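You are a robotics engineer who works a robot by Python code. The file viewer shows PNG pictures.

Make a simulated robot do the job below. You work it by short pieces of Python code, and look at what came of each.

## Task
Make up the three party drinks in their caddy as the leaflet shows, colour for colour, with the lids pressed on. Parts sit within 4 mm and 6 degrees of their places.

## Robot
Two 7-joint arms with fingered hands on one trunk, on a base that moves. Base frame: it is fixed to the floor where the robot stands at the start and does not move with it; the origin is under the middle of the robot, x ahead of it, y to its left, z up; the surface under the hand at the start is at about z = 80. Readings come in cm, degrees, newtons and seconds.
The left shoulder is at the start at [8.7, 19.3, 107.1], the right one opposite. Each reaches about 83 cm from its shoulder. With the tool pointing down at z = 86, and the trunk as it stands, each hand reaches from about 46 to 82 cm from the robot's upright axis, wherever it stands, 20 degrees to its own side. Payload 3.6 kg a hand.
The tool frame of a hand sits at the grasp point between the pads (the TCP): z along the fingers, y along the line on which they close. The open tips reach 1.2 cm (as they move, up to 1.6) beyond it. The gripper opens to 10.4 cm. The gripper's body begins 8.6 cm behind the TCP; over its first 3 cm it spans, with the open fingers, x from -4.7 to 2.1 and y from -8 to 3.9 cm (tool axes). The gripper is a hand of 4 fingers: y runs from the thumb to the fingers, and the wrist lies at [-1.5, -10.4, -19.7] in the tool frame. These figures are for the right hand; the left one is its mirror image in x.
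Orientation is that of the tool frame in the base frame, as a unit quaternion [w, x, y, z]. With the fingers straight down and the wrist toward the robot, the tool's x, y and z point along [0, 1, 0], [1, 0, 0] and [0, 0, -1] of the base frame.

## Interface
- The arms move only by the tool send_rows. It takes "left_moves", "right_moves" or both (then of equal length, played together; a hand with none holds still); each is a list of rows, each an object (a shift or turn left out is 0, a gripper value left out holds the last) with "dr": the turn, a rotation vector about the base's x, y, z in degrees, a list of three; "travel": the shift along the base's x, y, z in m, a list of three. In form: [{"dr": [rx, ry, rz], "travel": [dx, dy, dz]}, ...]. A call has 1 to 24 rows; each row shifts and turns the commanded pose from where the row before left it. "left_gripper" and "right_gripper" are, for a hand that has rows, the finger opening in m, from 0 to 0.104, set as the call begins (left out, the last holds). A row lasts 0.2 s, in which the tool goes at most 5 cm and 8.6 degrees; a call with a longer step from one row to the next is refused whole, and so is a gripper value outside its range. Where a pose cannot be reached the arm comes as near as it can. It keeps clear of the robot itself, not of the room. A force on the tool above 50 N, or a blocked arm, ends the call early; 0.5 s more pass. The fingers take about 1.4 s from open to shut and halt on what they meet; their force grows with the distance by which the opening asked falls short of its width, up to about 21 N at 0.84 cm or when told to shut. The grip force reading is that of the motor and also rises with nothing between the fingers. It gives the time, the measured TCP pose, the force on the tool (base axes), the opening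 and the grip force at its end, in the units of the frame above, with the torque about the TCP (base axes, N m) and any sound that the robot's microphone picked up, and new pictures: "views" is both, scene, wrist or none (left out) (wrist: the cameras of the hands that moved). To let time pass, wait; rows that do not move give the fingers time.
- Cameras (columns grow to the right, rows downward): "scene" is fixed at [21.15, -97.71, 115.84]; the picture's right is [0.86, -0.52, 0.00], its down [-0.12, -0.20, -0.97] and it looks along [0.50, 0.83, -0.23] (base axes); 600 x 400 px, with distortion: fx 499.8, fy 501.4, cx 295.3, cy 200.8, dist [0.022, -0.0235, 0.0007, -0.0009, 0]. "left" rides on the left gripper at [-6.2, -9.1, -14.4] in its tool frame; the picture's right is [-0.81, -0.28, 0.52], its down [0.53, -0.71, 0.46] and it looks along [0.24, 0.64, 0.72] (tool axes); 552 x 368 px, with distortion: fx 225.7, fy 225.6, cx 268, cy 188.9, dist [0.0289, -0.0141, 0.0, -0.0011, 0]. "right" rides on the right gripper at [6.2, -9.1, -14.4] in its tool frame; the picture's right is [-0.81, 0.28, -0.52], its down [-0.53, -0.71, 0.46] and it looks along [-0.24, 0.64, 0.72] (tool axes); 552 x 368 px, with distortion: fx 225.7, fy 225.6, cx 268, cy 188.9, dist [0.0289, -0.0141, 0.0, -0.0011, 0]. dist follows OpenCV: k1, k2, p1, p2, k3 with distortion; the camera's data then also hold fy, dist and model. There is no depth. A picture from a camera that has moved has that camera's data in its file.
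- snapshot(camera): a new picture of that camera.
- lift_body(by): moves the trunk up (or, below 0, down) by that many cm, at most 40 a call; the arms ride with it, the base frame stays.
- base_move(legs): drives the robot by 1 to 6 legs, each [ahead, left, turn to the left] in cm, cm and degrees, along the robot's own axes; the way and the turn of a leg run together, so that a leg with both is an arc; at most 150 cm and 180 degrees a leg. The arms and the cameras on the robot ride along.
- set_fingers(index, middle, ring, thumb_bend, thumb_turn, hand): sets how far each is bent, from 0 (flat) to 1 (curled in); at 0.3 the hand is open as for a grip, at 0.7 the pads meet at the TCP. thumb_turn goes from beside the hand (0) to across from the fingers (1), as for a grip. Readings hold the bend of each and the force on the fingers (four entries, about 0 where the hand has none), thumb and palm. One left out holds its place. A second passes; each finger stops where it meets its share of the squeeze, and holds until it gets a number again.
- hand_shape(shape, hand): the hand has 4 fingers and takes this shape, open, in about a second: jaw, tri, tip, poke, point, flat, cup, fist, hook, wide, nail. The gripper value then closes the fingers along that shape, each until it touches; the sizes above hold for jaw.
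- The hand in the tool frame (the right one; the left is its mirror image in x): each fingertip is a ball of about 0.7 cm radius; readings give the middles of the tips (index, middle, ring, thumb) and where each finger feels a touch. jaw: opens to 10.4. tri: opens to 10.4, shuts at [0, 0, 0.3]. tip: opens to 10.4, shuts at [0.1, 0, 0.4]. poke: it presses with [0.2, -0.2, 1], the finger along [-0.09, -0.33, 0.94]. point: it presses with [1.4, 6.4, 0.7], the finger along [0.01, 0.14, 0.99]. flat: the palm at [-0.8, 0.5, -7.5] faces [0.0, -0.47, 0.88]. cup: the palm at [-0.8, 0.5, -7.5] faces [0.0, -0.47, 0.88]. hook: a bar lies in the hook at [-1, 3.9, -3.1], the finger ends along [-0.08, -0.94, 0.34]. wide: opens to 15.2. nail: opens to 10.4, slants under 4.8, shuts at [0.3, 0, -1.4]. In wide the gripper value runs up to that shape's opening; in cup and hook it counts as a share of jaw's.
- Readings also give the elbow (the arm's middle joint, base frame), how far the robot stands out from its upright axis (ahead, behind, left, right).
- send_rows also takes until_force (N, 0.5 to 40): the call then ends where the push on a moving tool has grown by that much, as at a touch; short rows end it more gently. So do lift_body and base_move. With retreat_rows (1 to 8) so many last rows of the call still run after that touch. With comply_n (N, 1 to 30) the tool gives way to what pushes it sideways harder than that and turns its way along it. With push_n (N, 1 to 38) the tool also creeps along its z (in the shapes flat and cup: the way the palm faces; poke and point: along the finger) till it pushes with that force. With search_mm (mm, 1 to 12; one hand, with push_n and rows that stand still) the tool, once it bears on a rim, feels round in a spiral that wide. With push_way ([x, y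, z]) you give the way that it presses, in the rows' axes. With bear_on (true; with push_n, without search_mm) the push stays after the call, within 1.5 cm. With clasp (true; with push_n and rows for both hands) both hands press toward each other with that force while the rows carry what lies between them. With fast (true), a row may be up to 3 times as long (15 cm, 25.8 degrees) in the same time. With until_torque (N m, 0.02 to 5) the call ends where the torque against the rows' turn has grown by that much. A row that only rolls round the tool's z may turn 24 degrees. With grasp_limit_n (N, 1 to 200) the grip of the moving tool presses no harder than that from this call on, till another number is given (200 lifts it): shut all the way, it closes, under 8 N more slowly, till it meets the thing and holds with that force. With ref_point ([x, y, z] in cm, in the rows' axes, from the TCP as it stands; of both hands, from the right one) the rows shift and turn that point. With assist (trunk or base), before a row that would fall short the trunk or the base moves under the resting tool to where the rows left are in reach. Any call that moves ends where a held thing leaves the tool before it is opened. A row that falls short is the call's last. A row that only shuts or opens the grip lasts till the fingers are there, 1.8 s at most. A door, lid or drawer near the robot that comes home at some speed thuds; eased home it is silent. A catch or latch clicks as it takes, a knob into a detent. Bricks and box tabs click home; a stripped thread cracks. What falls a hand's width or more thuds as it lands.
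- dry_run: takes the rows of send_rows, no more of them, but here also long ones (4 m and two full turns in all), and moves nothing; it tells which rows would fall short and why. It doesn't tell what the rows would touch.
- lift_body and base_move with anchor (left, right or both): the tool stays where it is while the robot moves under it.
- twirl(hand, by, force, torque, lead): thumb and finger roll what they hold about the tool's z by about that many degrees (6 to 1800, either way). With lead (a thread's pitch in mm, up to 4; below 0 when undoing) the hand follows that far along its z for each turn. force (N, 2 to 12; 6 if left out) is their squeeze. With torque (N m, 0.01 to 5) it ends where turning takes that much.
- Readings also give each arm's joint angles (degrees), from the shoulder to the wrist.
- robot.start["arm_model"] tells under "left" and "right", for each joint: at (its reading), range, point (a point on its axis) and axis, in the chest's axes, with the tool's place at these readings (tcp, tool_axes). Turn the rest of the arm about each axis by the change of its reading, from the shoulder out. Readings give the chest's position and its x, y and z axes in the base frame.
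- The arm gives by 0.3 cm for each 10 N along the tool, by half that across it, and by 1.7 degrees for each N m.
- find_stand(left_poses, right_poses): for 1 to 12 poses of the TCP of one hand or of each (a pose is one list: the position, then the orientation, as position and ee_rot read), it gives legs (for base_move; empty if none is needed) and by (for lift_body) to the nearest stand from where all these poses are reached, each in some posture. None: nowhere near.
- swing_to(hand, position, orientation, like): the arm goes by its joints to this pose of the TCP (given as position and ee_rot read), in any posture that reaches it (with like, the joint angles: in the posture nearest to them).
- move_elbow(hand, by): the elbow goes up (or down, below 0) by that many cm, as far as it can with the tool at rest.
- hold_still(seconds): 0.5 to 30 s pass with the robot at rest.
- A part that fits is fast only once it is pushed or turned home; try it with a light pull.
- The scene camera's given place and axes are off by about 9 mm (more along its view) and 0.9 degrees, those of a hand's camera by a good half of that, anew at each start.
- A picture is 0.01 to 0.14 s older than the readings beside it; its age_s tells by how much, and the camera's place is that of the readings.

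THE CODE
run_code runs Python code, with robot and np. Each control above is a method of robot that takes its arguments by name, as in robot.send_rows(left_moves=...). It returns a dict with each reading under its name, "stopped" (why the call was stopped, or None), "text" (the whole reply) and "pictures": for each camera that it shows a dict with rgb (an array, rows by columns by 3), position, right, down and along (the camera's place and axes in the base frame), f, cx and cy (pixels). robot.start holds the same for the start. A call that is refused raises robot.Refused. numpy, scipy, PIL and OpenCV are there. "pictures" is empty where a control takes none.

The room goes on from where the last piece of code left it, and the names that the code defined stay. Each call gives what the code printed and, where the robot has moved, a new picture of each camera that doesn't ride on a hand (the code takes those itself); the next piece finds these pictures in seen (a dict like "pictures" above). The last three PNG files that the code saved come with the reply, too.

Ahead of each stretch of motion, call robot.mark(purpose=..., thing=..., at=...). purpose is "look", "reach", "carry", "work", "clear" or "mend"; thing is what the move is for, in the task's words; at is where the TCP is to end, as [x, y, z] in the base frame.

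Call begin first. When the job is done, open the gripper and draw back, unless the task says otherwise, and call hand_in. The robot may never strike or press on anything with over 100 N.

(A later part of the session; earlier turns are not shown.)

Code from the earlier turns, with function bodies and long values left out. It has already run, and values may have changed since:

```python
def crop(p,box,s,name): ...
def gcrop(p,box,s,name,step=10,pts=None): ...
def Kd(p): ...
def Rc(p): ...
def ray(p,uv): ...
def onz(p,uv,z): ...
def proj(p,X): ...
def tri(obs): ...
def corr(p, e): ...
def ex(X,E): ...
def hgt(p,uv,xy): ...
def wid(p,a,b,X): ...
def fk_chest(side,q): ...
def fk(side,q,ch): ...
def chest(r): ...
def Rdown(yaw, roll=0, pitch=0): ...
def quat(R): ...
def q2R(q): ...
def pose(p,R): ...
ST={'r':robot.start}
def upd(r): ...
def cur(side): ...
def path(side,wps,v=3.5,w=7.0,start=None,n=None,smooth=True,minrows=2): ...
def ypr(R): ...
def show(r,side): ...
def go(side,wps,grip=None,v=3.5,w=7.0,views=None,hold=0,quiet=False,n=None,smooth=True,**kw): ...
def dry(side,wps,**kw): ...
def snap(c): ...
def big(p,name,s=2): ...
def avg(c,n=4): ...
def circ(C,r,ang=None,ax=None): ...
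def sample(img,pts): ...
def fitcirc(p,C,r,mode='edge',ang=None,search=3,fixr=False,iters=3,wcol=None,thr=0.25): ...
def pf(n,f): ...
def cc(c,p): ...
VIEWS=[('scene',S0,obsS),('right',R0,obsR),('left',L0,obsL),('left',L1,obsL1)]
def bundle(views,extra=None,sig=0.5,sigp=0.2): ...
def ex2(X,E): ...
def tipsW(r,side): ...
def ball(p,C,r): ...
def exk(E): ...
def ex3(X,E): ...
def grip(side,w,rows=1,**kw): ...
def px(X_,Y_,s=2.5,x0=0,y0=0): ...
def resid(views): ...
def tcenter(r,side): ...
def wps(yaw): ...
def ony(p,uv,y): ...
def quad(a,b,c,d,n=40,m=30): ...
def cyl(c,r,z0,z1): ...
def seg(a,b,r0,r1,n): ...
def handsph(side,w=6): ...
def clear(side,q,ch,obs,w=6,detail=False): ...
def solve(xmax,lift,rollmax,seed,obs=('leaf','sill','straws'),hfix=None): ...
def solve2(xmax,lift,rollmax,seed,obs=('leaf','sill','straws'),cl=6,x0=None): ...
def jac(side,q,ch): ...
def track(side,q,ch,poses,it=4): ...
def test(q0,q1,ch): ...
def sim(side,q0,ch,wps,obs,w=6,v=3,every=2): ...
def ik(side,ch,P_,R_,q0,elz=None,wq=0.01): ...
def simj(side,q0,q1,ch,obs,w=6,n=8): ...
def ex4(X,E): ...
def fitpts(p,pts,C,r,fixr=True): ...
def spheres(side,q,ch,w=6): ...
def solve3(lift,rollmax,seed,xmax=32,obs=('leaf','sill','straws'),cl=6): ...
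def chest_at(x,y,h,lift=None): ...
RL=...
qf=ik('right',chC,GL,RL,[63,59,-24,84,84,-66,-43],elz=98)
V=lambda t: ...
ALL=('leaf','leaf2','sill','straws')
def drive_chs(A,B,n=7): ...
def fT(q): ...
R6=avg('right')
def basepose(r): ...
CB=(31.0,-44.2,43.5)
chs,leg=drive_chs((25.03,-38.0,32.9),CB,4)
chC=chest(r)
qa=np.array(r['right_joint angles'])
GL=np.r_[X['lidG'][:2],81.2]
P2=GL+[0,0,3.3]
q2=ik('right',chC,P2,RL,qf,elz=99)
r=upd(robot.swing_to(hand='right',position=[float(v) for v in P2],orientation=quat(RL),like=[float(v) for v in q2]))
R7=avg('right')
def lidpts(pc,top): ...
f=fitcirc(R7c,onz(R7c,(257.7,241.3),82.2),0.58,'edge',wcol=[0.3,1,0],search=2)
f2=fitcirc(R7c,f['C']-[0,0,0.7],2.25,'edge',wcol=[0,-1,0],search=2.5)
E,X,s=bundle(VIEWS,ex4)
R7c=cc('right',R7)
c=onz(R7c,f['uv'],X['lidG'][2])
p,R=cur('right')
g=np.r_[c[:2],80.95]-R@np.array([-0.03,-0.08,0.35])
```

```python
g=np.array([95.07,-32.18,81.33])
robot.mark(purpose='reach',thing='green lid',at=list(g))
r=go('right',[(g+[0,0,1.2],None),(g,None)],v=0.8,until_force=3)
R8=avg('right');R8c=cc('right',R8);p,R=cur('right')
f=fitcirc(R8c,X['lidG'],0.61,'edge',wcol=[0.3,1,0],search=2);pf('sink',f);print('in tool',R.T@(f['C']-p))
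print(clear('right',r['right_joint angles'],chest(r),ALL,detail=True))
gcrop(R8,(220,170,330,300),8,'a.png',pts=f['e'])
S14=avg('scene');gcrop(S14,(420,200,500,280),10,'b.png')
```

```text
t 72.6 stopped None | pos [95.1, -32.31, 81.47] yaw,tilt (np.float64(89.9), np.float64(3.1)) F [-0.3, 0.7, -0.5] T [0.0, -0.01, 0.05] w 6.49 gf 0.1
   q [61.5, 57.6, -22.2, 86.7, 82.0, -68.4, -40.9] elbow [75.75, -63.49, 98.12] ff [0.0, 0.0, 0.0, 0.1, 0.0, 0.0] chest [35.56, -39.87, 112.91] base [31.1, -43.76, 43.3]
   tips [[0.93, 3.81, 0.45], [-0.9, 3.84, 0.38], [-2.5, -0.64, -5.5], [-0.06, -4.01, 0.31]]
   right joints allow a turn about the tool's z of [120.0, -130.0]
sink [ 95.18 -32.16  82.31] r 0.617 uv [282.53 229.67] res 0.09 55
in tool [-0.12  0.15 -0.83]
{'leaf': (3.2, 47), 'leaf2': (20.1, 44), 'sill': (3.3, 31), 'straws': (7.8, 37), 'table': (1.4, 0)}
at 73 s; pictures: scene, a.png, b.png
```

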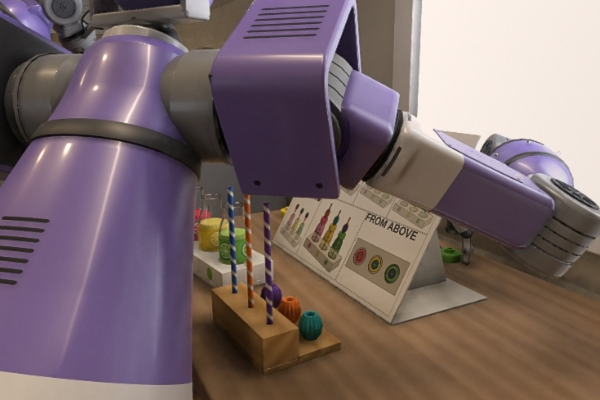

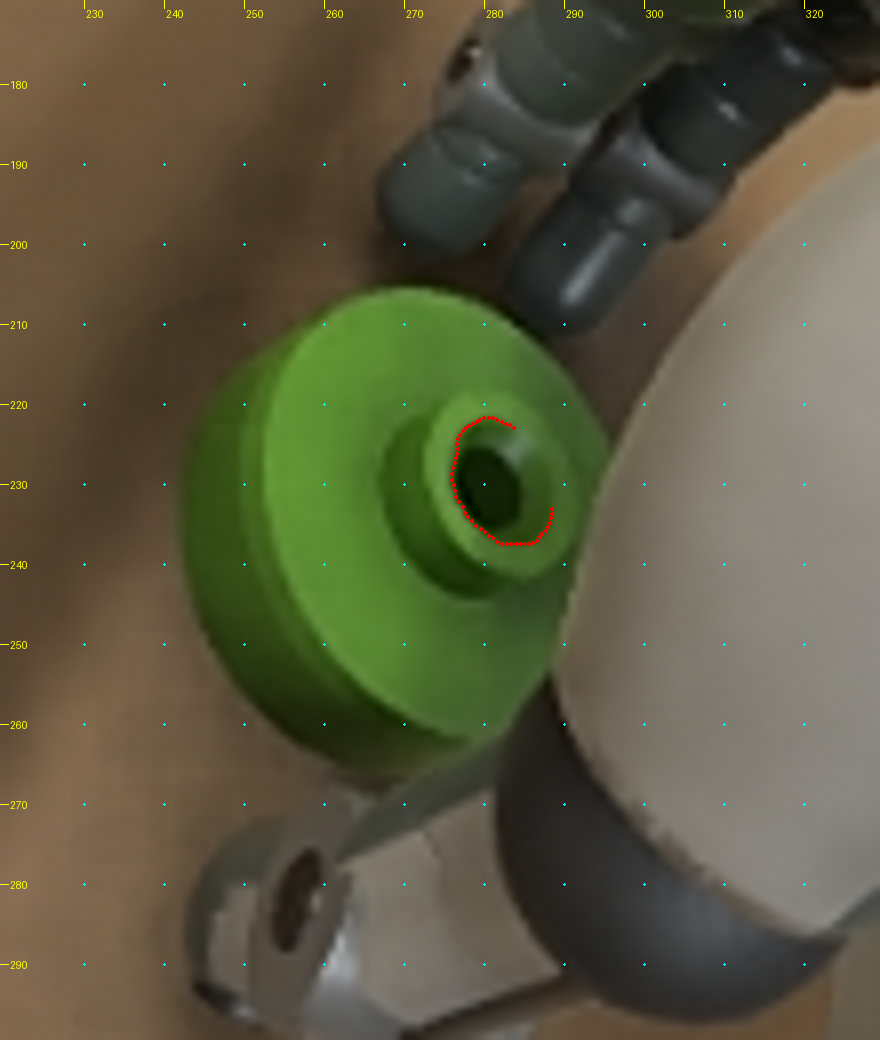

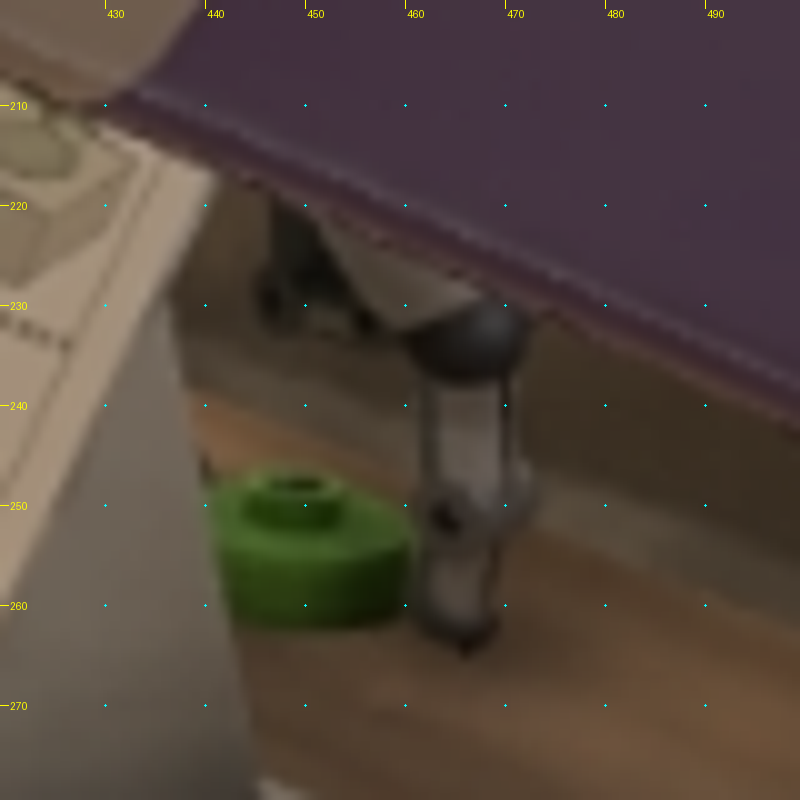

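```python
r=grip('right',0,grasp_limit_n=18);print(tcenter(r,'right'))
R9=avg('right');R9c=cc('right',R9);p,R=cur('right')
f=fitcirc(R9c,X['lidG'],0.61,'edge',wcol=[0.3,1,0],search=3);pf('sink',f);print('in tool',R.T@(f['C']-p))
f2=fitcirc(R9c,f['C']-[0,0,0.7],2.25,'edge',wcol=[0,-1,0],search=2.5,ang=np.arange(100,230,4),fixr=True);pf('top',f2);print('in tool',R.T@(f2['C']-p))
gcrop(R9,(220,170,330,300),8,'a.png',pts=np.r_[f['e'],f2['e']])
```

```text
t 74.1 stopped None | pos [95.09, -32.31, 81.49] yaw,tilt (np.float64(89.9), np.float64(3.1)) F [-0.5, 0.5, 1.1] T [0.03, 0.03, -0.02] w 3.89 gf 16.1
   q [61.5, 57.6, -22.2, 86.7, 82.0, -68.4, -40.9] elbow [75.75, -63.49, 98.12] ff [3.1, 4.0, 0.0, 0.0, 7.0, 0.0] chest [35.56, -39.87, 112.91] base [31.1, -43.76, 43.3]
   tips [[0.92, 2.3, 0.38], [-0.86, 2.41, 0.36], [-2.54, -0.72, -5.65], [-0.07, -3.21, 0.28]]
   left_mean force [-0.21, -0.07, 0.14]
   right_mean force [0.11, 0.06, -0.1]
   right_touch [[0.72, 1.91, 0.4], [-0.77, 1.86, 0.38], None, [0.01, -2.52, 0.34]]
   right joints allow a turn about the tool's z of [120.0, -130.0]
(array([ 0.05, -0.25]), np.float64(2.2663000928919548))
sink [ 95.19 -32.67  82.31] r 0.62 uv [281.03 235.54] res 0.08 52
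in tool [-0.15 -0.36 -0.81]
top [ 95.17 -32.67  81.61] r 2.25 uv [275.24 237.88] res 0.09 33
in tool [-0.08 -0.36 -0.11]
at 74 s; pictures: scene, a.png
```

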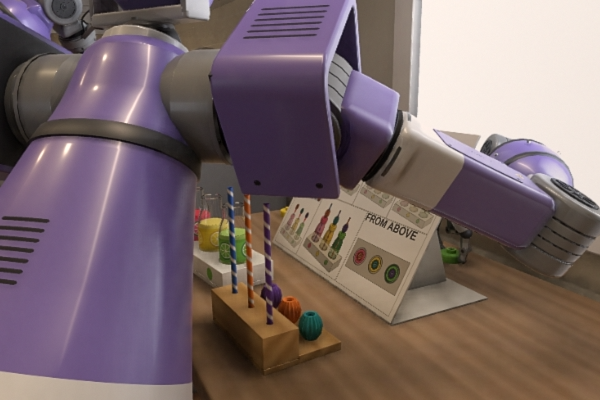

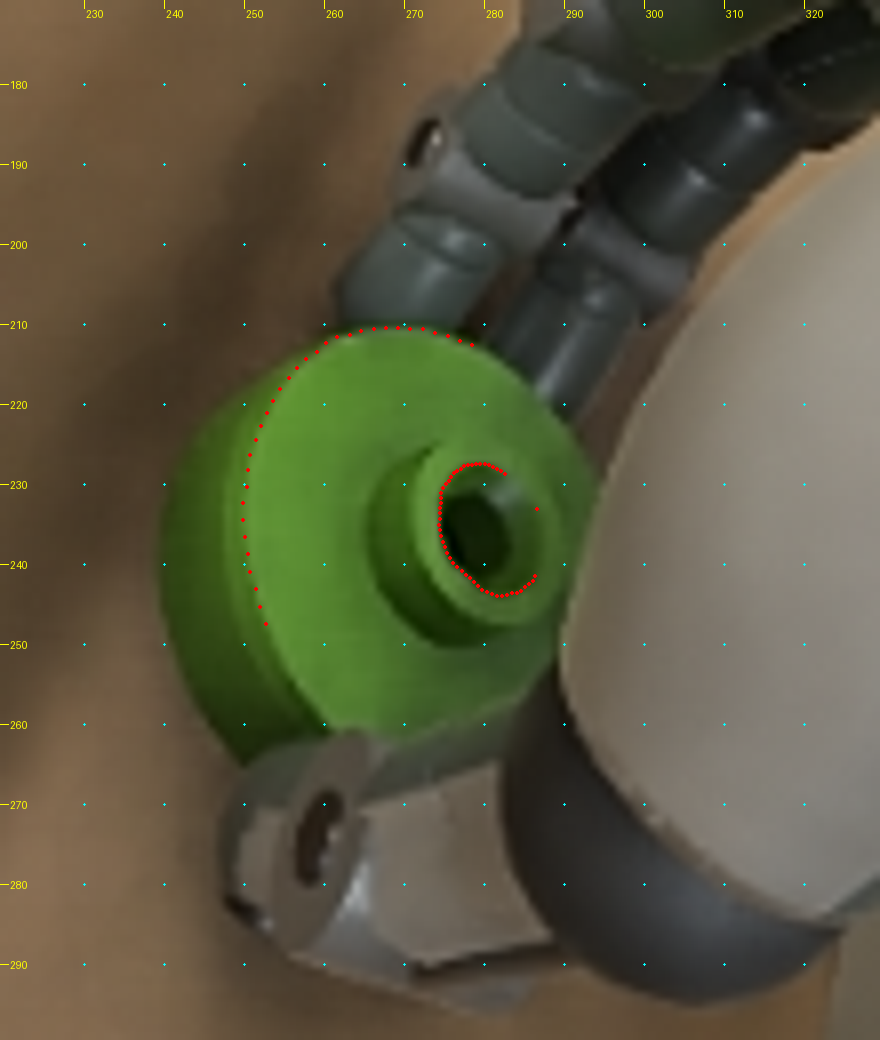

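```python
AXG=R.T@np.array([0,0,1.]);CG=np.array([-0.1,-0.35,-0.11]);print(AXG)
robot.mark(purpose='carry',thing='green lid',at=[55.6,-19,94.5])
r=go('right',[(p+[0,0,3],None)],v=1.5)
chC=chest(r);q_=np.array(r['right_joint angles'])
simj('right',q_,qa,chC,ALL,w=4.6,n=5)
ok=min(min(v[0] for v in clear('right',q_+(qa-q_)*t,chC,ALL,4.6,True).values()) for t in np.linspace(0,1,9))>1.8 and r['right_grip_width']>3.5
print(ok)
if ok:
    pT,RT,_=fk('right',qa,chC)
    r=upd(robot.swing_to(hand='right',position=[float(v) for v in pT],orientation=quat(RT),like=[float(v) for v in qa]));show(r,'right')
    qa=np.array(r['right_joint angles']);CC=(31.1,-44.0,43.4);DB=(8.5,-2,-10)
    chs,leg=drive_chs(CC,DB,13);print(leg)
    for c_ in chs:
        p_,R_,pts=fk('right',qa,c_);print(c_[0].round(0),p_.round(0),'el',pts[3].round(0),clear('right',qa,c_,ALL,detail=True),clear('left',r['left_joint angles'],c_,('leaf','straws','caddyb'),detail=True))
```

```text
[-0.05 -0.   -1.  ]
t 75.2 stopped None | pos [94.93, -32.26, 84.4] yaw,tilt (np.float64(89.9), np.float64(3.1)) F [-0.5, -0.8, -0.1] T [-0.01, 0.0, -0.05] w 3.73 gf 12.5
   q [63.8, 59.0, -21.5, 88.7, 82.8, -71.5, -38.5] elbow [76.37, -63.54, 99.11] ff [5.1, 6.7, 0.0, 0.0, 11.8, 0.0] chest [35.56, -39.88, 112.91] base [31.1, -43.76, 43.3]
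   tips [[0.92, 2.3, 0.38], [-0.86, 2.41, 0.36], [-2.56, -0.54, -6.49], [0.04, -3.05, 0.29]]
   right_touch [[0.51, 1.89, 0.47], [-0.67, 1.89, 0.43], None, [-0.15, -2.57, 0.4]]
   right joints allow a turn about the tool's z of [190.0, -130.0]
0.0 [ 95. -32.  84.] (np.float64(89.7), np.float64(3.2)) el [ 76. -64.  99.] {'leaf': (2.4, 47), 'leaf2': (19.9, 44), 'sill': (3.5, 50), 'straws': (7.8, 37), 'table': (4.3, 0)}
0.2 [ 95. -37.  85.] (np.float64(90.3), np.float64(5.3)) el [ 76. -68. 102.] {'leaf': (3.2, 48), 'leaf2': (16.6, 44), 'sill': (3.3, 50), 'straws': (7.8, 37), 'table': (5.1, 0)}
0.4 [ 94. -42.  86.] (np.float64(90.7), np.float64(8.6)) el [ 75. -71. 106.] {'leaf': (4.5, 49), 'leaf2': (14.2, 44), 'sill': (3.4, 50), 'straws': (7.8, 37), 'table': (6.3, 0)}
0.6 [ 93. -46.  87.] (np.float64(90.9), np.float64(12.4)) el [ 74. -73. 110.] {'leaf': (4.5, 35), 'leaf2': (13.2, 44), 'sill': (3.9, 50), 'straws': (7.8, 37), 'table': (7.8, 0)}
0.8 [ 92. -50.  89.] (np.float64(90.7), np.float64(16.5)) el [ 73. -74. 114.] {'leaf': (5.4, 35), 'leaf2': (13.7, 44), 'sill': (4.6, 50), 'straws': (7.8, 37), 'table': (9.6, 0)}
1.0 [ 90. -54.  90.] (np.float64(90.0), np.float64(20.6)) el [ 71. -75. 119.] {'leaf': (6.9, 35), 'leaf2': (16.0, 44), 'sill': (5.5, 50), 'straws': (7.8, 37), 'table': (11.7, 0)}
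True
t 77.3 stopped None | pos [90.36, -53.53, 90.38] yaw,tilt (np.float64(90.2), np.float64(20.5)) F [0.4, 0.2, -0.5] T [-0.02, 0.01, 0.01] w 3.54 gf 17.9
   q [53.1, 104.7, -33.6, 101.9, 114.5, -65.4, -47.1] elbow [71.19, -75.1, 118.48] ff [7.6, 9.0, 0.1, 0.1, 15.4, 0.1] chest [35.57, -39.87, 112.9] base [31.1, -43.76, 43.3]
   tips [[0.79, 2.18, 0.34], [-0.86, 2.41, 0.36], [-2.54, -0.44, -6.59], [0.07, -2.92, 0.3]]
   right_touch [[0.67, 1.85, 0.43], [-0.84, 1.98, 0.47], None, [-0.09, -2.61, 0.31]]
[-9.933279403679302, 48.45778603701091, -53.4]
[ 36. -40. 113.] [ 90. -53.  90.] el [ 71. -75. 119.] {'leaf': (6.8, 35), 'leaf2': (16.0, 44), 'sill': (5.6, 50), 'straws': (7.8, 37), 'table': (11.8, 0)} {'leaf': (38.8, 0), 'straws': (19.7, 53), 'caddyb': (19.7, 0), 'table': (22.4, 31)}
[ 33. -38. 113.] [ 86. -55.  90.] el [ 65. -75. 119.] {'leaf': (5.4, 29), 'leaf2': (18.1, 46), 'sill': (8.9, 50), 'straws': (7.5, 37), 'table': (11.8, 0)} {'leaf': (38.5, 0), 'straws': (22.4, 53), 'caddyb': (20.2, 0), 'table': (22.4, 31)}
[ 30. -35. 113.] [ 82. -57.  90.] el [ 59. -75. 119.] {'leaf': (4.0, 28), 'leaf2': (18.7, 46), 'sill': (13.2, 50), 'straws': (8.2, 37), 'table': (11.8, 0)} {'leaf': (38.2, 0), 'straws': (25.2, 53), 'caddyb': (20.6, 21), 'table': (22.4, 31)}
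[ 27. -33. 113.] [ 77. -59.  90.] el [ 54. -75. 119.] {'leaf': (4.0, 28), 'leaf2': (20.5, 47), 'sill': (17.7, 50), 'straws': (9.4, 71), 'table': (11.8, 0)} {'leaf': (37.8, 0), 'straws': (28.0, 53), 'caddyb': (21.1, 21), 'table': (22.4, 31)}
[ 25. -30. 113.] [ 73. -60.  90.] el [ 48. -74. 119.] {'leaf': (5.5, 28), 'leaf2': (22.3, 49), 'sill': (22.4, 50), 'straws': (10.2, 77), 'table': (11.8, 0)} {'leaf': (37.3, 0), 'straws': (30.7, 53), 'caddyb': (21.5, 21), 'table': (22.4, 31)}
[ 23. -27. 113.] [ 68. -60.  90.] el [ 42. -73. 119.] {'leaf': (7.6, 3), 'leaf2': (24.4, 49), 'sill': (26.7, 18), 'straws': (11.7, 77), 'table': (11.8, 0)} {'leaf': (36.8, 0), 'straws': (33.4, 53), 'caddyb': (22.0, 21), 'table': (22.4, 31)}
[ 21. -24. 113.] [ 64. -61.  90.] el [ 37. -71. 119.] {'leaf': (9.9, 11), 'leaf2': (26.7, 50), 'sill': (31.0, 18), 'straws': (13.9, 77), 'table': (11.8, 0)} {'leaf': (36.3, 0), 'straws': (36.1, 53), 'caddyb': (22.5, 21), 'table': (22.4, 31)}
[ 19. -21. 113.] [ 59. -61.  90.] el [ 31. -69. 119.] {'leaf': (12.6, 11), 'leaf2': (28.5, 21), 'sill': (35.3, 18), 'straws': (14.2, 35), 'table': (11.8, 0)} {'leaf': (35.6, 0), 'straws': (38.7, 53), 'caddyb': (22.9, 0), 'table': (22.4, 31)}
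[ 18. -17. 113.] [ 54. -60.  90.] el [ 26. -66. 119.] {'leaf': (15.5, 11), 'leaf2': (31.1, 21), 'sill': (39.7, 18), 'straws': (11.5, 7), 'table': (11.8, 0)} {'leaf': (34.9, 0), 'straws': (41.3, 53), 'caddyb': (23.4, 0), 'table': (22.4, 31)}
[ 16. -14. 113.] [ 50. -60.  90.] el [ 21. -64. 119.] {'leaf': (18.6, 11), 'leaf2': (34.3, 21), 'sill': (44.1, 18), 'straws': (8.8, 7), 'table': (11.8, 0)} {'leaf': (34.2, 0), 'straws': (43.8, 53), 'caddyb': (23.9, 0), 'table': (22.4, 31)}
[ 16. -10. 113.] [ 45. -58.  90.] el [ 16. -60. 119.] {'leaf': (21.7, 11), 'leaf2': (37.3, 16), 'sill': (48.5, 18), 'straws': (7.2, 7), 'table': (11.8, 0)} {'leaf': (33.4, 0), 'straws': (46.1, 56), 'caddyb': (24.3, 0), 'table': (22.4, 31)}
[ 15.  -7. 113.] [ 41. -57.  90.] el [ 12. -56. 119.] {'leaf': (24.9, 11), 'leaf2': (40.3, 16), 'sill': (52.8, 18), 'straws': (7.1, 7), 'table': (11.8, 0)} {'leaf': (32.5, 0), 'straws': (48.2, 56), 'caddyb': (24.7, 0), 'table': (22.4, 31)}
[ 15.  -3. 113.] [ 36. -55.  90.] el [  8. -52. 119.] {'leaf': (28.1, 11), 'leaf2': (43.8, 16), 'sill': (57.2, 18), 'straws': (8.2, 28), 'table': (11.8, 0)} {'leaf': (31.6, 0), 'straws': (50.2, 56), 'caddyb': (25.1, 0), 'table': (22.4, 31)}
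at 77 s; pictures: scene
```

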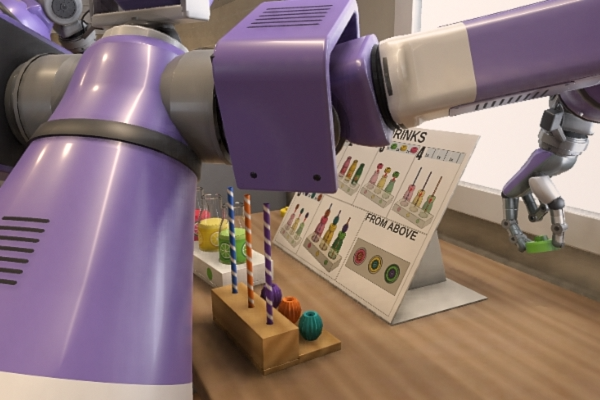

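```python
r=upd(robot.base_move(legs=[leg]));show(r,'right')
ch=chest(r);qa=np.array(r['right_joint angles']);print(r['left_position'],r['left_elbow'])
MG=np.r_[X['hG'][:2],93.95]
for yaw in (10,25,40):
  for ez in (108,114):
    qg=ik('right',ch,MG+[0,0,3.5],Rdown(yaw,roll=-3),[130,40,-75,110,75,-80,40],elz=ez);print(yaw,ez,qg.round(0),fk('right',qg,ch)[2][3].round(0),clear('right',qg,ch,('leaf','straws','caddyb'),4.6,True))
qm=ik('right',ch,[43,-34,107],Rdown(10),[130,70,-70,120,90,-80,30],elz=112);print(qm.round(0))
simj('right',qa,qm,ch,('leaf','straws','caddyb'),w=4.6)
```

```text
t 82.2 stopped None | pos [36.81, -55.91, 90.47] yaw,tilt (np.float64(37.2), np.float64(20.4)) F [0.8, 0.3, -0.9] T [-0.02, 0.0, 0.04] w 3.65 gf 17.4
   q [53.1, 104.8, -33.7, 101.9, 114.5, -65.4, -47.1] elbow [8.07, -53.53, 118.95] ff [7.0, 11.1, 0.0, 0.1, 17.3, 0.0] chest [14.77, -4.02, 113.05] base [8.79, -3.32, -9.3]
   tips [[0.8, 2.18, 0.39], [-0.91, 2.39, 0.31], [-2.54, -0.44, -6.59], [0.0, -3.0, 0.26]]
   right_touch [[0.6, 1.74, 0.44], [-0.74, 2.02, 0.37], None, [-0.08, -2.54, 0.27]]
[60.26, 20.74, 108.93] [35.77, 41.5, 110.53]
10 108 [109.  43. -65. 126.  59. -91.  55.] [ 34. -46. 108.] {'leaf': (16.7, 8), 'straws': (7.6, 46), 'caddyb': (1.1, 21), 'table': (17.5, 0)}
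10 114 [126.  46. -84. 126.  64. -80.  61.] [ 33. -47. 114.] {'leaf': (16.7, 8), 'straws': (10.5, 47), 'caddyb': (1.1, 21), 'table': (17.5, 0)}
25 108 [109.  46. -64. 124.  66. -81.  38.] [ 33. -48. 108.] {'leaf': (16.8, 8), 'straws': (7.9, 46), 'caddyb': (1.1, 21), 'table': (17.5, 0)}
25 114 [126.  50. -85. 124.  71. -69.  43.] [ 32. -49. 114.] {'leaf': (16.8, 8), 'straws': (10.4, 48), 'caddyb': (1.1, 21), 'table': (17.5, 0)}
40 108 [108.  48. -63. 120.  76. -74.  19.] [ 32. -48. 108.] {'leaf': (17.1, 8), 'straws': (7.7, 46), 'caddyb': (1.1, 21), 'table': (17.5, 0)}
40 114 [126.  51. -85. 120.  81. -62.  21.] [ 31. -49. 114.] {'leaf': (17.1, 8), 'straws': (10.0, 48), 'caddyb': (1.1, 21), 'table': (17.5, 0)}
[101.  81. -32. 135.  94. -88.  35.]
0.0 [ 37. -56.  90.] (np.float64(37.4), np.float64(20.6)) el [  8. -53. 119.] {'leaf': (28.5, 11), 'straws': (8.4, 28), 'caddyb': (32.8, 7), 'table': (11.7, 0)}
0.12 [ 38. -53.  92.] (np.float64(34.6), np.float64(18.5)) el [  8. -54. 117.] {'leaf': (27.3, 11), 'straws': (5.4, 28), 'caddyb': (29.8, 6), 'table': (13.0, 0)}
0.25 [ 40. -49.  94.] (np.float64(31.8), np.float64(16.9)) el [  8. -54. 116.] {'leaf': (26.8, 11), 'straws': (3.1, 28), 'caddyb': (26.7, 5), 'table': (14.7, 0)}
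0.38 [ 41. -46.  96.] (np.float64(28.9), np.float64(15.3)) el [  9. -54. 115.] {'leaf': (27.0, 8), 'straws': (1.8, 14), 'caddyb': (23.9, 3), 'table': (16.6, 0)}
0.5 [ 42. -43.  98.] (np.float64(25.7), np.float64(13.5)) el [ 10. -54. 114.] {'leaf': (27.4, 8), 'straws': (1.6, 16), 'caddyb': (21.5, 3), 'table': (18.6, 0)}
0.62 [ 42. -41. 100.] (np.float64(22.1), np.float64(11.2)) el [ 11. -55. 113.] {'leaf': (28.2, 8), 'straws': (1.4, 10), 'caddyb': (19.8, 3), 'table': (20.7, 0)}
0.75 [ 43. -38. 102.] (np.float64(18.3), np.float64(8.3)) el [ 12. -55. 112.] {'leaf': (29.1, 8), 'straws': (2.4, 8), 'caddyb': (18.6, 0), 'table': (22.4, 34)}
0.88 [ 43. -36. 105.] (np.float64(14.2), np.float64(4.6)) el [ 14. -55. 112.] {'leaf': (30.2, 8), 'straws': (3.7, 0), 'caddyb': (17.7, 0), 'table': (22.4, 34)}
1.0 [ 43. -34. 107.] (np.float64(10.0), np.float64(0.0)) el [ 15. -55. 112.] {'leaf': (31.5, 8), 'straws': (5.7, 8), 'caddyb': (17.7, 0), 'table': (22.5, 34)}
at 82 s; pictures: scene
```

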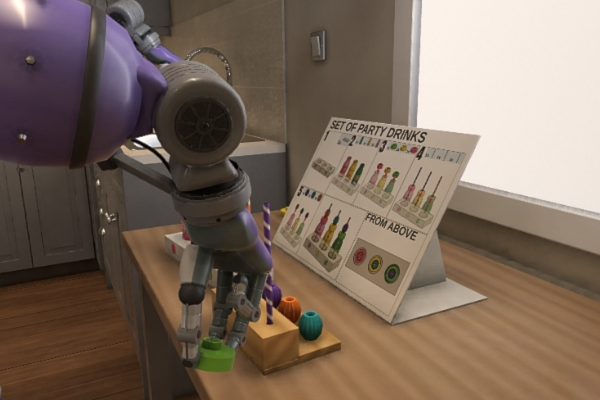

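```python
RG=Rdown(15,roll=-3)
w1=[([36,-50,101],Rdown(30,roll=-10)),([42,-38,108],Rdown(20,roll=-3)),([53,-22,105],RG),(MG+[0,0,3.5],RG)]
print(Rdown(37.2,roll=-20)[:,2],cur('right')[1][:,2])
dry('right',w1)
q=sim('right',qa,ch,w1,('leaf','straws','caddyb'),w=4.6)
for tg,yaw in [([50,-24,112],15),([40,-22,104],15),([44,-20,106],15),([46,-28,116],15)]:
    qm=ik('right',ch,tg,Rdown(yaw,roll=-3),[130,50,-75,125,80,-85,50],elz=116)
    print(tg,qm.round(0),[clear('right',qa+(qm-qa)*t,ch,('straws',),4.6,True)['straws'][0] for t in np.linspace(0,1,11)])
```

```text
[ 0.21 -0.27 -0.94] [-0.29 -0.19 -0.94]
17 every row is in reach
right fingertips at the last pose, as now bent (base frame): [[57.7, -17.6, 97.0], [58.3, -19.3, 97.2], [56.0, -21.2, 104.2], [52.9, -19.8, 97.1]]
0 [ 37. -56.  90.] err 0.0 [ 53. 105. -34. 102. 114. -65. -47.] el [  8. -53. 119.] {'leaf': (28.5, 11), 'straws': (8.4, 28), 'caddyb': (32.8, 7), 'table': (11.7, 0)}
2 [ 36. -54.  95.] err 0.0 [ 63. 115. -43. 110. 124. -56. -50.] el [  4. -51. 123.] {'leaf': (31.2, 9), 'straws': (9.3, 14), 'caddyb': (32.5, 3), 'table': (15.7, 0)}
4 [ 36. -51. 100.] err 0.0 [ 75. 125. -49. 120. 131. -48. -51.] el [ -1. -48. 125.] {'leaf': (33.5, 8), 'straws': (8.9, 11), 'caddyb': (31.1, 3), 'table': (20.0, 0)}
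6 [ 37. -47. 104.] err 0.0 [ 75. 129. -42. 126. 134. -46. -41.] el [ -2. -47. 127.] {'leaf': (34.7, 8), 'straws': (8.4, 8), 'caddyb': (29.0, 2), 'table': (22.8, 34)}
8 [ 39. -42. 107.] err 0.0 [ 65. 131. -27. 128. 135. -44. -26.] el [  1. -46. 129.] {'leaf': (34.2, 8), 'straws': (8.0, 8), 'caddyb': (25.1, 0), 'table': (23.4, 34)}
10 [ 42. -38. 108.] err 0.0 [ 53. 135. -12. 130. 136. -39. -13.] el [  4. -45. 133.] {'leaf': (32.5, 8), 'straws': (7.2, 8), 'caddyb': (20.8, 0), 'table': (24.4, 34)}
12 [ 46. -32. 108.] err 0.0 [ 41. 143.  -0. 131. 137. -29.  -2.] el [  9. -42. 137.] {'leaf': (29.8, 8), 'straws': (6.1, 8), 'caddyb': (15.8, 0), 'table': (25.7, 34)}
14 [ 49. -27. 107.] err 0.0 [ 28. 147.  14. 130. 125. -26.  21.] el [ 15. -40. 138.] {'leaf': (26.5, 8), 'straws': (7.8, 21), 'caddyb': (11.4, 0), 'table': (26.4, 15)}
16 [ 52. -23. 105.] err 0.0 [ 15. 147.  28. 127. 106. -31.  44.] el [ 20. -41. 137.] {'leaf': (23.3, 8), 'straws': (10.3, 21), 'caddyb': (8.9, 0), 'table': (25.0, 31)}
18 [ 54. -20. 102.] err 0.0 [  3. 147.  37. 125.  90. -35.  60.] el [ 26. -41. 135.] {'leaf': (20.0, 8), 'straws': (12.2, 22), 'caddyb': (5.5, 0), 'table': (22.1, 0)}
20 [ 56. -19.  97.] err 0.0 [ -9. 147.  42. 125.  75. -38.  71.] el [ 30. -42. 131.] {'leaf': (16.7, 8), 'straws': (12.7, 31), 'caddyb': (1.1, 0), 'table': (17.5, 0)}
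[50, -24, 112] [128.  51. -54. 124.  87. -99.  45.] [8.4, 5.5, 2.3, -0.8, -0.6, 0.1, 0.1, 2.2, 5.2, 9.3, 13.5]
[40, -22, 104] [130.  61. -62. 144.  92. -92.  58.] [8.4, 5.1, 1.9, 0.2, 0.4, 0.3, 0.3, 3.3, 6.7, 9.8, 12.1]
[44, -20, 106] [129.  54. -61. 142.  86. -94.  62.] [8.4, 5.0, 1.5, -0.3, -0.8, -0.8, -0.0, 3.9, 7.7, 11.2, 14.0]
[46, -28, 116] [ 127.   55.  -42.  123.   94. -107.   41.] [8.4, 5.5, 2.7, 0.3, -0.4, -0.4, 1.3, 4.0, 7.5, 11.4, 15.3]
at 82 s; pictures: scene
```

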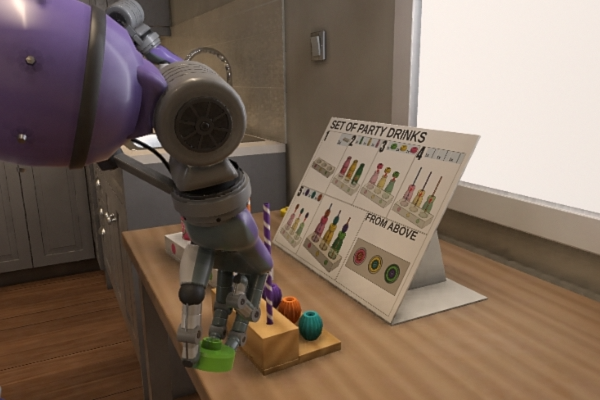

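```python
for tg,yaw,j1 in [([38,-40,110],15,120),([40,-36,112],15,120),([36,-34,109],15,125),([42,-34,116],15,125),([40,-40,112],15,125)]:
  for ez in (104,108,112):
    qm=ik('right',ch,tg,Rdown(yaw,roll=-3),[j1,80,-55,130,95,-90,30],elz=ez)
    print(tg,ez,qm.round(0),fk('right',qm,ch)[2][3].round(0),min([clear('right',qa+(qm-qa)*t,ch,('straws',),4.6,True)['straws'][0] for t in np.linspace(0,1,11)]))
# rows up, then one swing
q=sim('right',qa,ch,[([36,-56,104],Rdown(30,roll=-3))],('straws',),w=4.6,every=9)
for tg in ([53,-21,106],[50,-24,110]):
    qm=ik('right',ch,tg,RG,[130,50,-75,125,80,-85,50],elz=116)
    print(tg,qm.round(0),[clear('right',q+(qm-q)*t,ch,('straws',),4.6,True)['straws'][0] for t in np.linspace(0,1,11)])
```

```text
[38, -40, 110] 104 [170.  96. -93. 131. 105. -91.  15.] [  8. -54. 112.] 4.7
[38, -40, 110] 108 [170.  96. -93. 131. 105. -91.  15.] [  8. -54. 112.] 4.7
[38, -40, 110] 112 [161.  95. -85. 131. 106. -90.  15.] [  8. -54. 112.] 4.6
[40, -36, 112] 104 [  92.   64.   -1.  131.   97. -115.   29.] [ 22. -53. 108.] 2.0
[40, -36, 112] 108 [  92.   65.   -2.  131.   97. -114.   29.] [ 21. -53. 108.] 2.0
[40, -36, 112] 112 [ 100.   79.  -17.  131.  102. -100.   27.] [ 16. -55. 112.] 2.1
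[36, -34, 109] 104 [170.  93. -90. 142. 108. -89.  28.] [  9. -54. 113.] 4.3
[36, -34, 109] 108 [170.  93. -90. 142. 108. -89.  28.] [  9. -54. 113.] 4.3
[36, -34, 109] 112 [170.  93. -90. 142. 108. -89.  28.] [  9. -54. 113.] 4.2
[42, -34, 116] 104 [ 112.   61.  -20.  124.   98. -115.   33.] [ 25. -52. 112.] 1.4
[42, -34, 116] 108 [ 113.   61.  -20.  124.   98. -115.   33.] [ 25. -52. 112.] 1.4
[42, -34, 116] 112 [ 113.   61.  -20.  124.   98. -115.   33.] [ 25. -52. 112.] 1.4
[40, -40, 112] 104 [170.  90. -94. 126. 105. -90.  15.] [ 10. -54. 114.] 3.5
[40, -40, 112] 108 [160.  90. -83. 126. 106. -90.  15.] [ 10. -54. 114.] 3.5
[40, -40, 112] 112 [133.  90. -57. 126. 106. -90.  15.] [ 10. -54. 114.] 3.4
0 [ 37. -56.  90.] err 0.0 [ 53. 105. -34. 102. 114. -65. -47.] el [  8. -53. 119.] {'straws': (8.4, 28), 'table': (11.7, 0)}
6 [ 36. -56. 104.] err 0.0 [ 75. 120. -44. 102. 140. -64. -57.] el [  1. -50. 123.] {'straws': (12.8, 1), 'table': (22.8, 34)}
[53, -21, 106] [129.  50. -70. 125.  79. -87.  50.] [12.8, 9.3, 5.7, 2.2, 0.4, -0.1, -0.3, 1.7, 3.8, 7.8, 12.3]
[50, -24, 110] [129.  54. -59. 126.  86. -94.  46.] [12.8, 9.5, 6.3, 3.6, 2.9, 0.9, 0.7, 1.7, 5.2, 8.4, 12.1]
at 82 s; pictures: none, as the robot has not moved
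```

```python
best=[]
for tg in ([46,-52,110],[48,-48,112],[50,-52,108],[44,-48,112],[42,-50,110]):
  for yaw in (0,15):
   for ez in (108,111):
    qm=ik('right',ch,tg,Rdown(yaw,roll=-3),[120,80,-55,110,100,-85,10],elz=ez)
    c_=min([clear('right',qa+(qm-qa)*t,ch,('straws',),4.6,True)['straws'][0] for t in np.linspace(0,1,11)])
    print(tg,yaw,ez,qm.round(0),fk('right',qm,ch)[2][3].round(0),c_)
```

```text
[46, -52, 110] 0 108 [  78.   74.    1.  106.   80. -103.    7.] [ 17. -54. 108.] 3.8
[46, -52, 110] 0 111 [ 81.  82.  -9. 106.  86. -94.   8.] [ 14. -55. 111.] 4.6
[46, -52, 110] 15 108 [  79.   73.   -0.  100.   88. -103.   -8.] [ 17. -54. 108.] 3.9
[46, -52, 110] 15 111 [ 84.  81. -12. 100.  95. -93.  -9.] [ 14. -55. 111.] 4.7
[48, -48, 112] 0 108 [  93.   65.   -9.  108.   76. -111.   13.] [ 22. -53. 108.] 2.1
[48, -48, 112] 0 111 [ 101.   74.  -24.  108.   83. -101.   15.] [ 18. -54. 111.] 2.9
[48, -48, 112] 15 108 [  93.   65.   -8.  102.   83. -109.   -1.] [ 22. -53. 108.] 2.3
[48, -48, 112] 15 111 [100.  74. -24. 102.  91. -99.  -1.] [ 18. -54. 111.] 3.0
[50, -52, 108] 0 108 [ 85.  71. -12. 102.  77. -98.   7.] [ 18. -54. 108.] 4.4
[50, -52, 108] 0 111 [ 96.  79. -30. 102.  83. -89.   8.] [ 16. -54. 111.] 5.2
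[50, -52, 108] 15 108 [ 86.  71. -13.  96.  85. -97. -10.] [ 19. -54. 108.] 4.5
[50, -52, 108] 15 111 [ 97.  78. -31.  96.  92. -89. -10.] [ 16. -54. 111.] 5.1
[44, -48, 112] 0 108 [  83.   71.    1.  113.   82. -111.   15.] [ 18. -54. 108.] 2.3
[44, -48, 112] 0 111 [  85.   80.   -8.  113.   88. -101.   16.] [ 14. -55. 111.] 3.0
[44, -48, 112] 15 108 [  82.   71.    2.  108.   90. -108.    1.] [ 18. -54. 108.] 2.5
[44, -48, 112] 15 111 [ 84.  81.  -7. 108.  96. -98.   0.] [ 14. -55. 111.] 3.2
[42, -50, 110] 0 108 [ 170.   94. -100.  115.   93.  -91.   12.] [  9. -54. 112.] 6.0
[42, -50, 110] 0 111 [ 170.   94. -100.  115.   93.  -91.   12.] [  9. -54. 112.] 6.0
[42, -50, 110] 15 108 [ 170.   94. -101.  109.  102.  -89.   -6.] [  9. -54. 112.] 6.0
[42, -50, 110] 15 111 [ 170.   94. -101.  109.  102.  -89.   -6.] [  9. -54. 112.] 6.0
at 82 s; pictures: none, as the robot has not moved
```

```python
tg=[53,-53,107.5];Rm=Rdown(10,roll=-3)
qm=ik('right',ch,tg,Rm,[115,76,-45,100,90,-85,0],elz=111);print(qm.round(0))
cl=min([clear('right',qa+(qm-qa)*t,ch,('straws',),4.6,True)['straws'][0] for t in np.linspace(0,1,15)]);print(cl)
RG=Rdown(15,roll=-3);print(RG@AXG)
w1=[([56,-40,108],RG),([56,-25,104],RG),(MG+[0,0,3.3],RG)]
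q=sim('right',qm,ch,w1,('leaf','straws','caddyb'),w=4.6)
if cl>4.5:
    r=upd(robot.swing_to(hand='right',position=[float(v) for v in tg],orientation=quat(Rm),like=[float(v) for v in qm]));show(r,'right')
    dry('right',w1)
    R10=avg('right');big(R10,'a.png',2.5)
    S15=avg('scene');big(S15,'b.png',2)
```

```text
[104.  74. -38.  91.  86. -88.  -6.]
6.2
[-0. -0.  1.]
0 [ 53. -53. 107.] err 0.0 [104.  74. -38.  91.  86. -88.  -6.] el [ 19. -54. 111.] {'leaf': (23.0, 0), 'straws': (9.6, 21), 'caddyb': (31.9, 0), 'table': (22.6, 34)}
2 [ 54. -49. 108.] err 0.0 [105.  70. -39.  96.  84. -89.  -1.] el [ 21. -54. 111.] {'leaf': (21.4, 8), 'straws': (7.4, 21), 'caddyb': (28.1, 0), 'table': (22.6, 34)}
4 [ 56. -43. 108.] err 0.0 [107.  65. -40. 101.  82. -91.   7.] el [ 24. -53. 110.] {'leaf': (20.4, 8), 'straws': (7.2, 21), 'caddyb': (23.1, 0), 'table': (22.7, 34)}
6 [ 56. -37. 108.] err 0.0 [108.  60. -42. 108.  80. -92.  16.] el [ 26. -52. 110.] {'leaf': (20.5, 8), 'straws': (7.2, 21), 'caddyb': (18.3, 0), 'table': (22.7, 34)}
8 [ 56. -31. 107.] err 0.0 [109.  55. -45. 114.  76. -94.  26.] el [ 29. -50. 110.] {'leaf': (20.2, 8), 'straws': (6.2, 21), 'caddyb': (13.2, 0), 'table': (22.8, 34)}
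10 [ 56. -26. 104.] err 0.0 [108.  49. -49. 119.  71. -95.  35.] el [ 31. -49. 109.] {'leaf': (19.5, 8), 'straws': (8.1, 21), 'caddyb': (8.7, 0), 'table': (22.4, 22)}
12 [ 56. -22. 101.] err 0.0 [106.  44. -53. 123.  64. -94.  42.] el [ 33. -47. 107.] {'leaf': (18.2, 8), 'straws': (9.1, 46), 'caddyb': (4.5, 0), 'table': (20.8, 22)}
14 [ 56. -19.  97.] err 0.0 [102.  41. -57. 125.  58. -93.  46.] el [ 34. -46. 105.] {'leaf': (16.6, 8), 'straws': (6.2, 46), 'caddyb': (1.0, 0), 'table': (17.3, 0)}
t 84.3 stopped None | pos [52.95, -53.04, 107.58] yaw,tilt (np.float64(10.0), np.float64(2.9)) F [0.4, -0.7, 0.2] T [-0.03, 0.0, -0.01] w 3.65 gf 17.0
   q [100.3, 72.4, -33.1, 91.2, 84.6, -89.5, -6.7] elbow [19.37, -53.93, 110.41] ff [7.1, 11.2, 0.0, 0.1, 17.1, 0.0] chest [14.74, -4.05, 113.05] base [8.79, -3.31, -9.4]
   tips [[0.9, 2.14, 0.31], [-0.91, 2.39, 0.31], [-2.54, -0.44, -6.59], [0.0, -3.0, 0.26]]
   right_touch [[0.58, 1.8, 0.44], [-0.84, 1.91, 0.27], None, [-0.14, -2.5, 0.32]]
12 every row is in reach
right fingertips at the last pose, as now bent (base frame): [[57.6, -17.5, 96.8], [58.3, -19.2, 96.9], [55.9, -21.1, 103.9], [52.8, -19.8, 96.9]]
at 84 s; pictures: scene, a.png, b.png
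```

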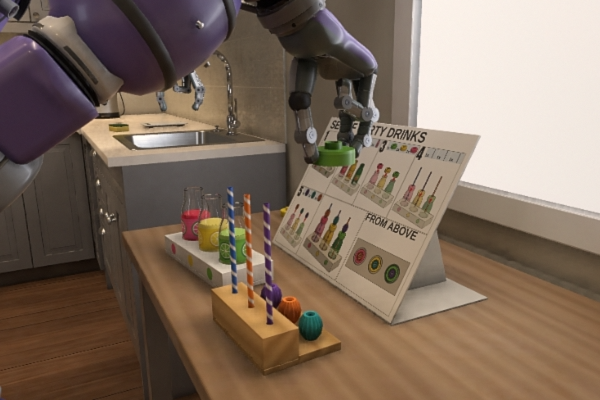

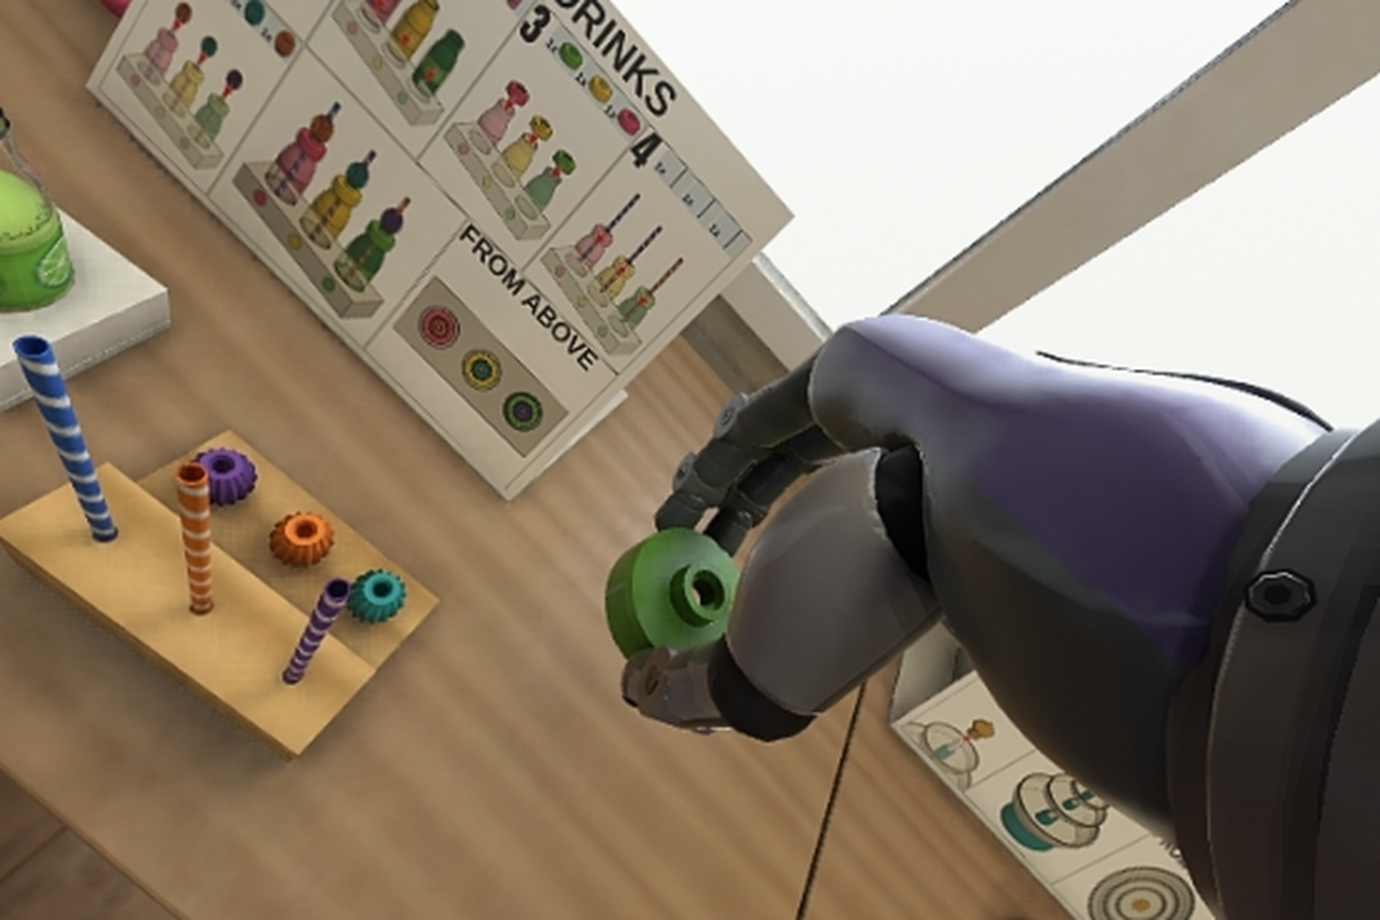

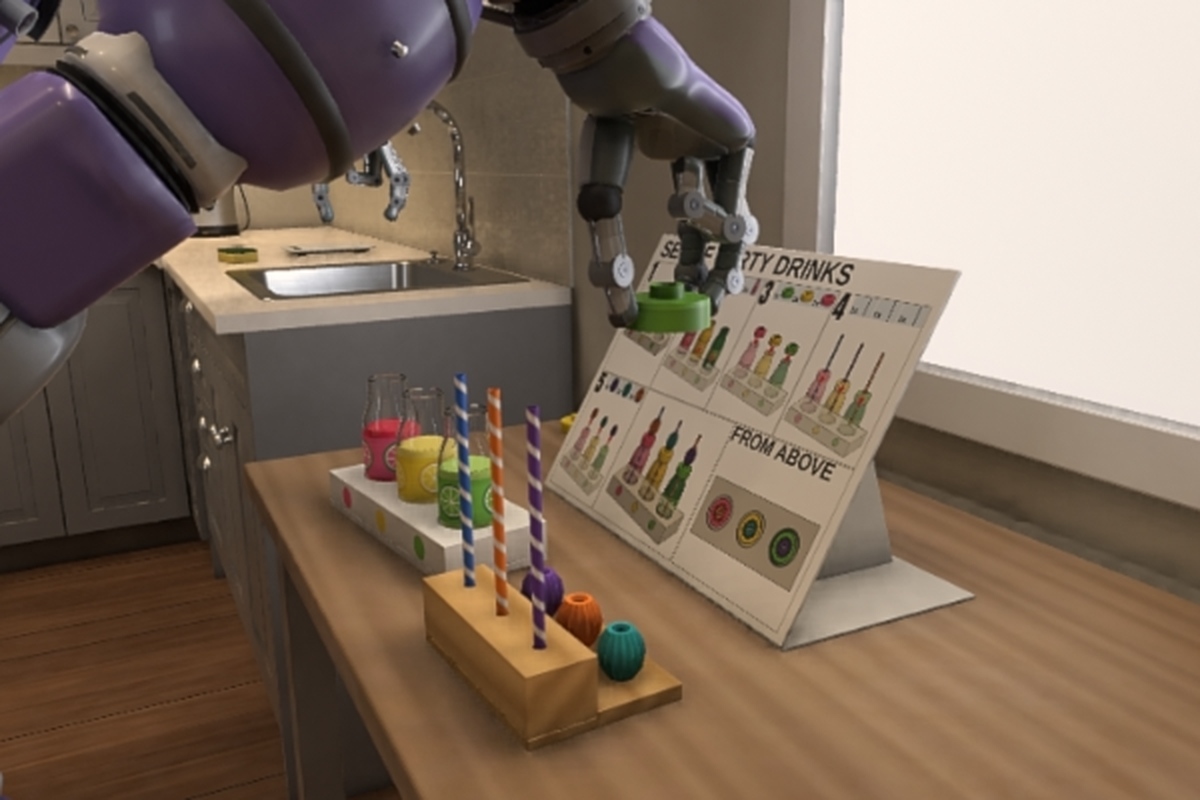

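```python
p,R=cur('right');R10c=cc('right',R10);Sc=cc('scene',S15)
def lidmodel(C,ax,step=8):
    a=np.arange(0,360,step);ax=np.array(ax)/np.linalg.norm(ax)
    return np.r_[circ(C+0.7*ax,0.92,a*1.0,ax)[::2],circ(C+0.7*ax,0.615,a,ax)[::2],circ(C,2.25,a,ax),circ(C-1.35*ax,2.37,a,ax)]
C=p+R@CG;ax=R@AXG
gcrop(R10,(225,195,315,285),11,'a.png',pts=proj(R10c,lidmodel(C,ax)))
gcrop(S15,(300,120,380,180),14,'b.png',pts=proj(Sc,lidmodel(C,ax)))
p9,R9R=np.array([95.09,-32.31,81.49]),Rdown(89.9,roll=-3.1)
gcrop(R9,(225,195,315,285),11,'c.png',pts=proj(cc('right',R9),lidmodel(p9+R9R@CG,[0,0,1])))
```

```text
at 84 s; pictures: a.png, b.png, c.png
```

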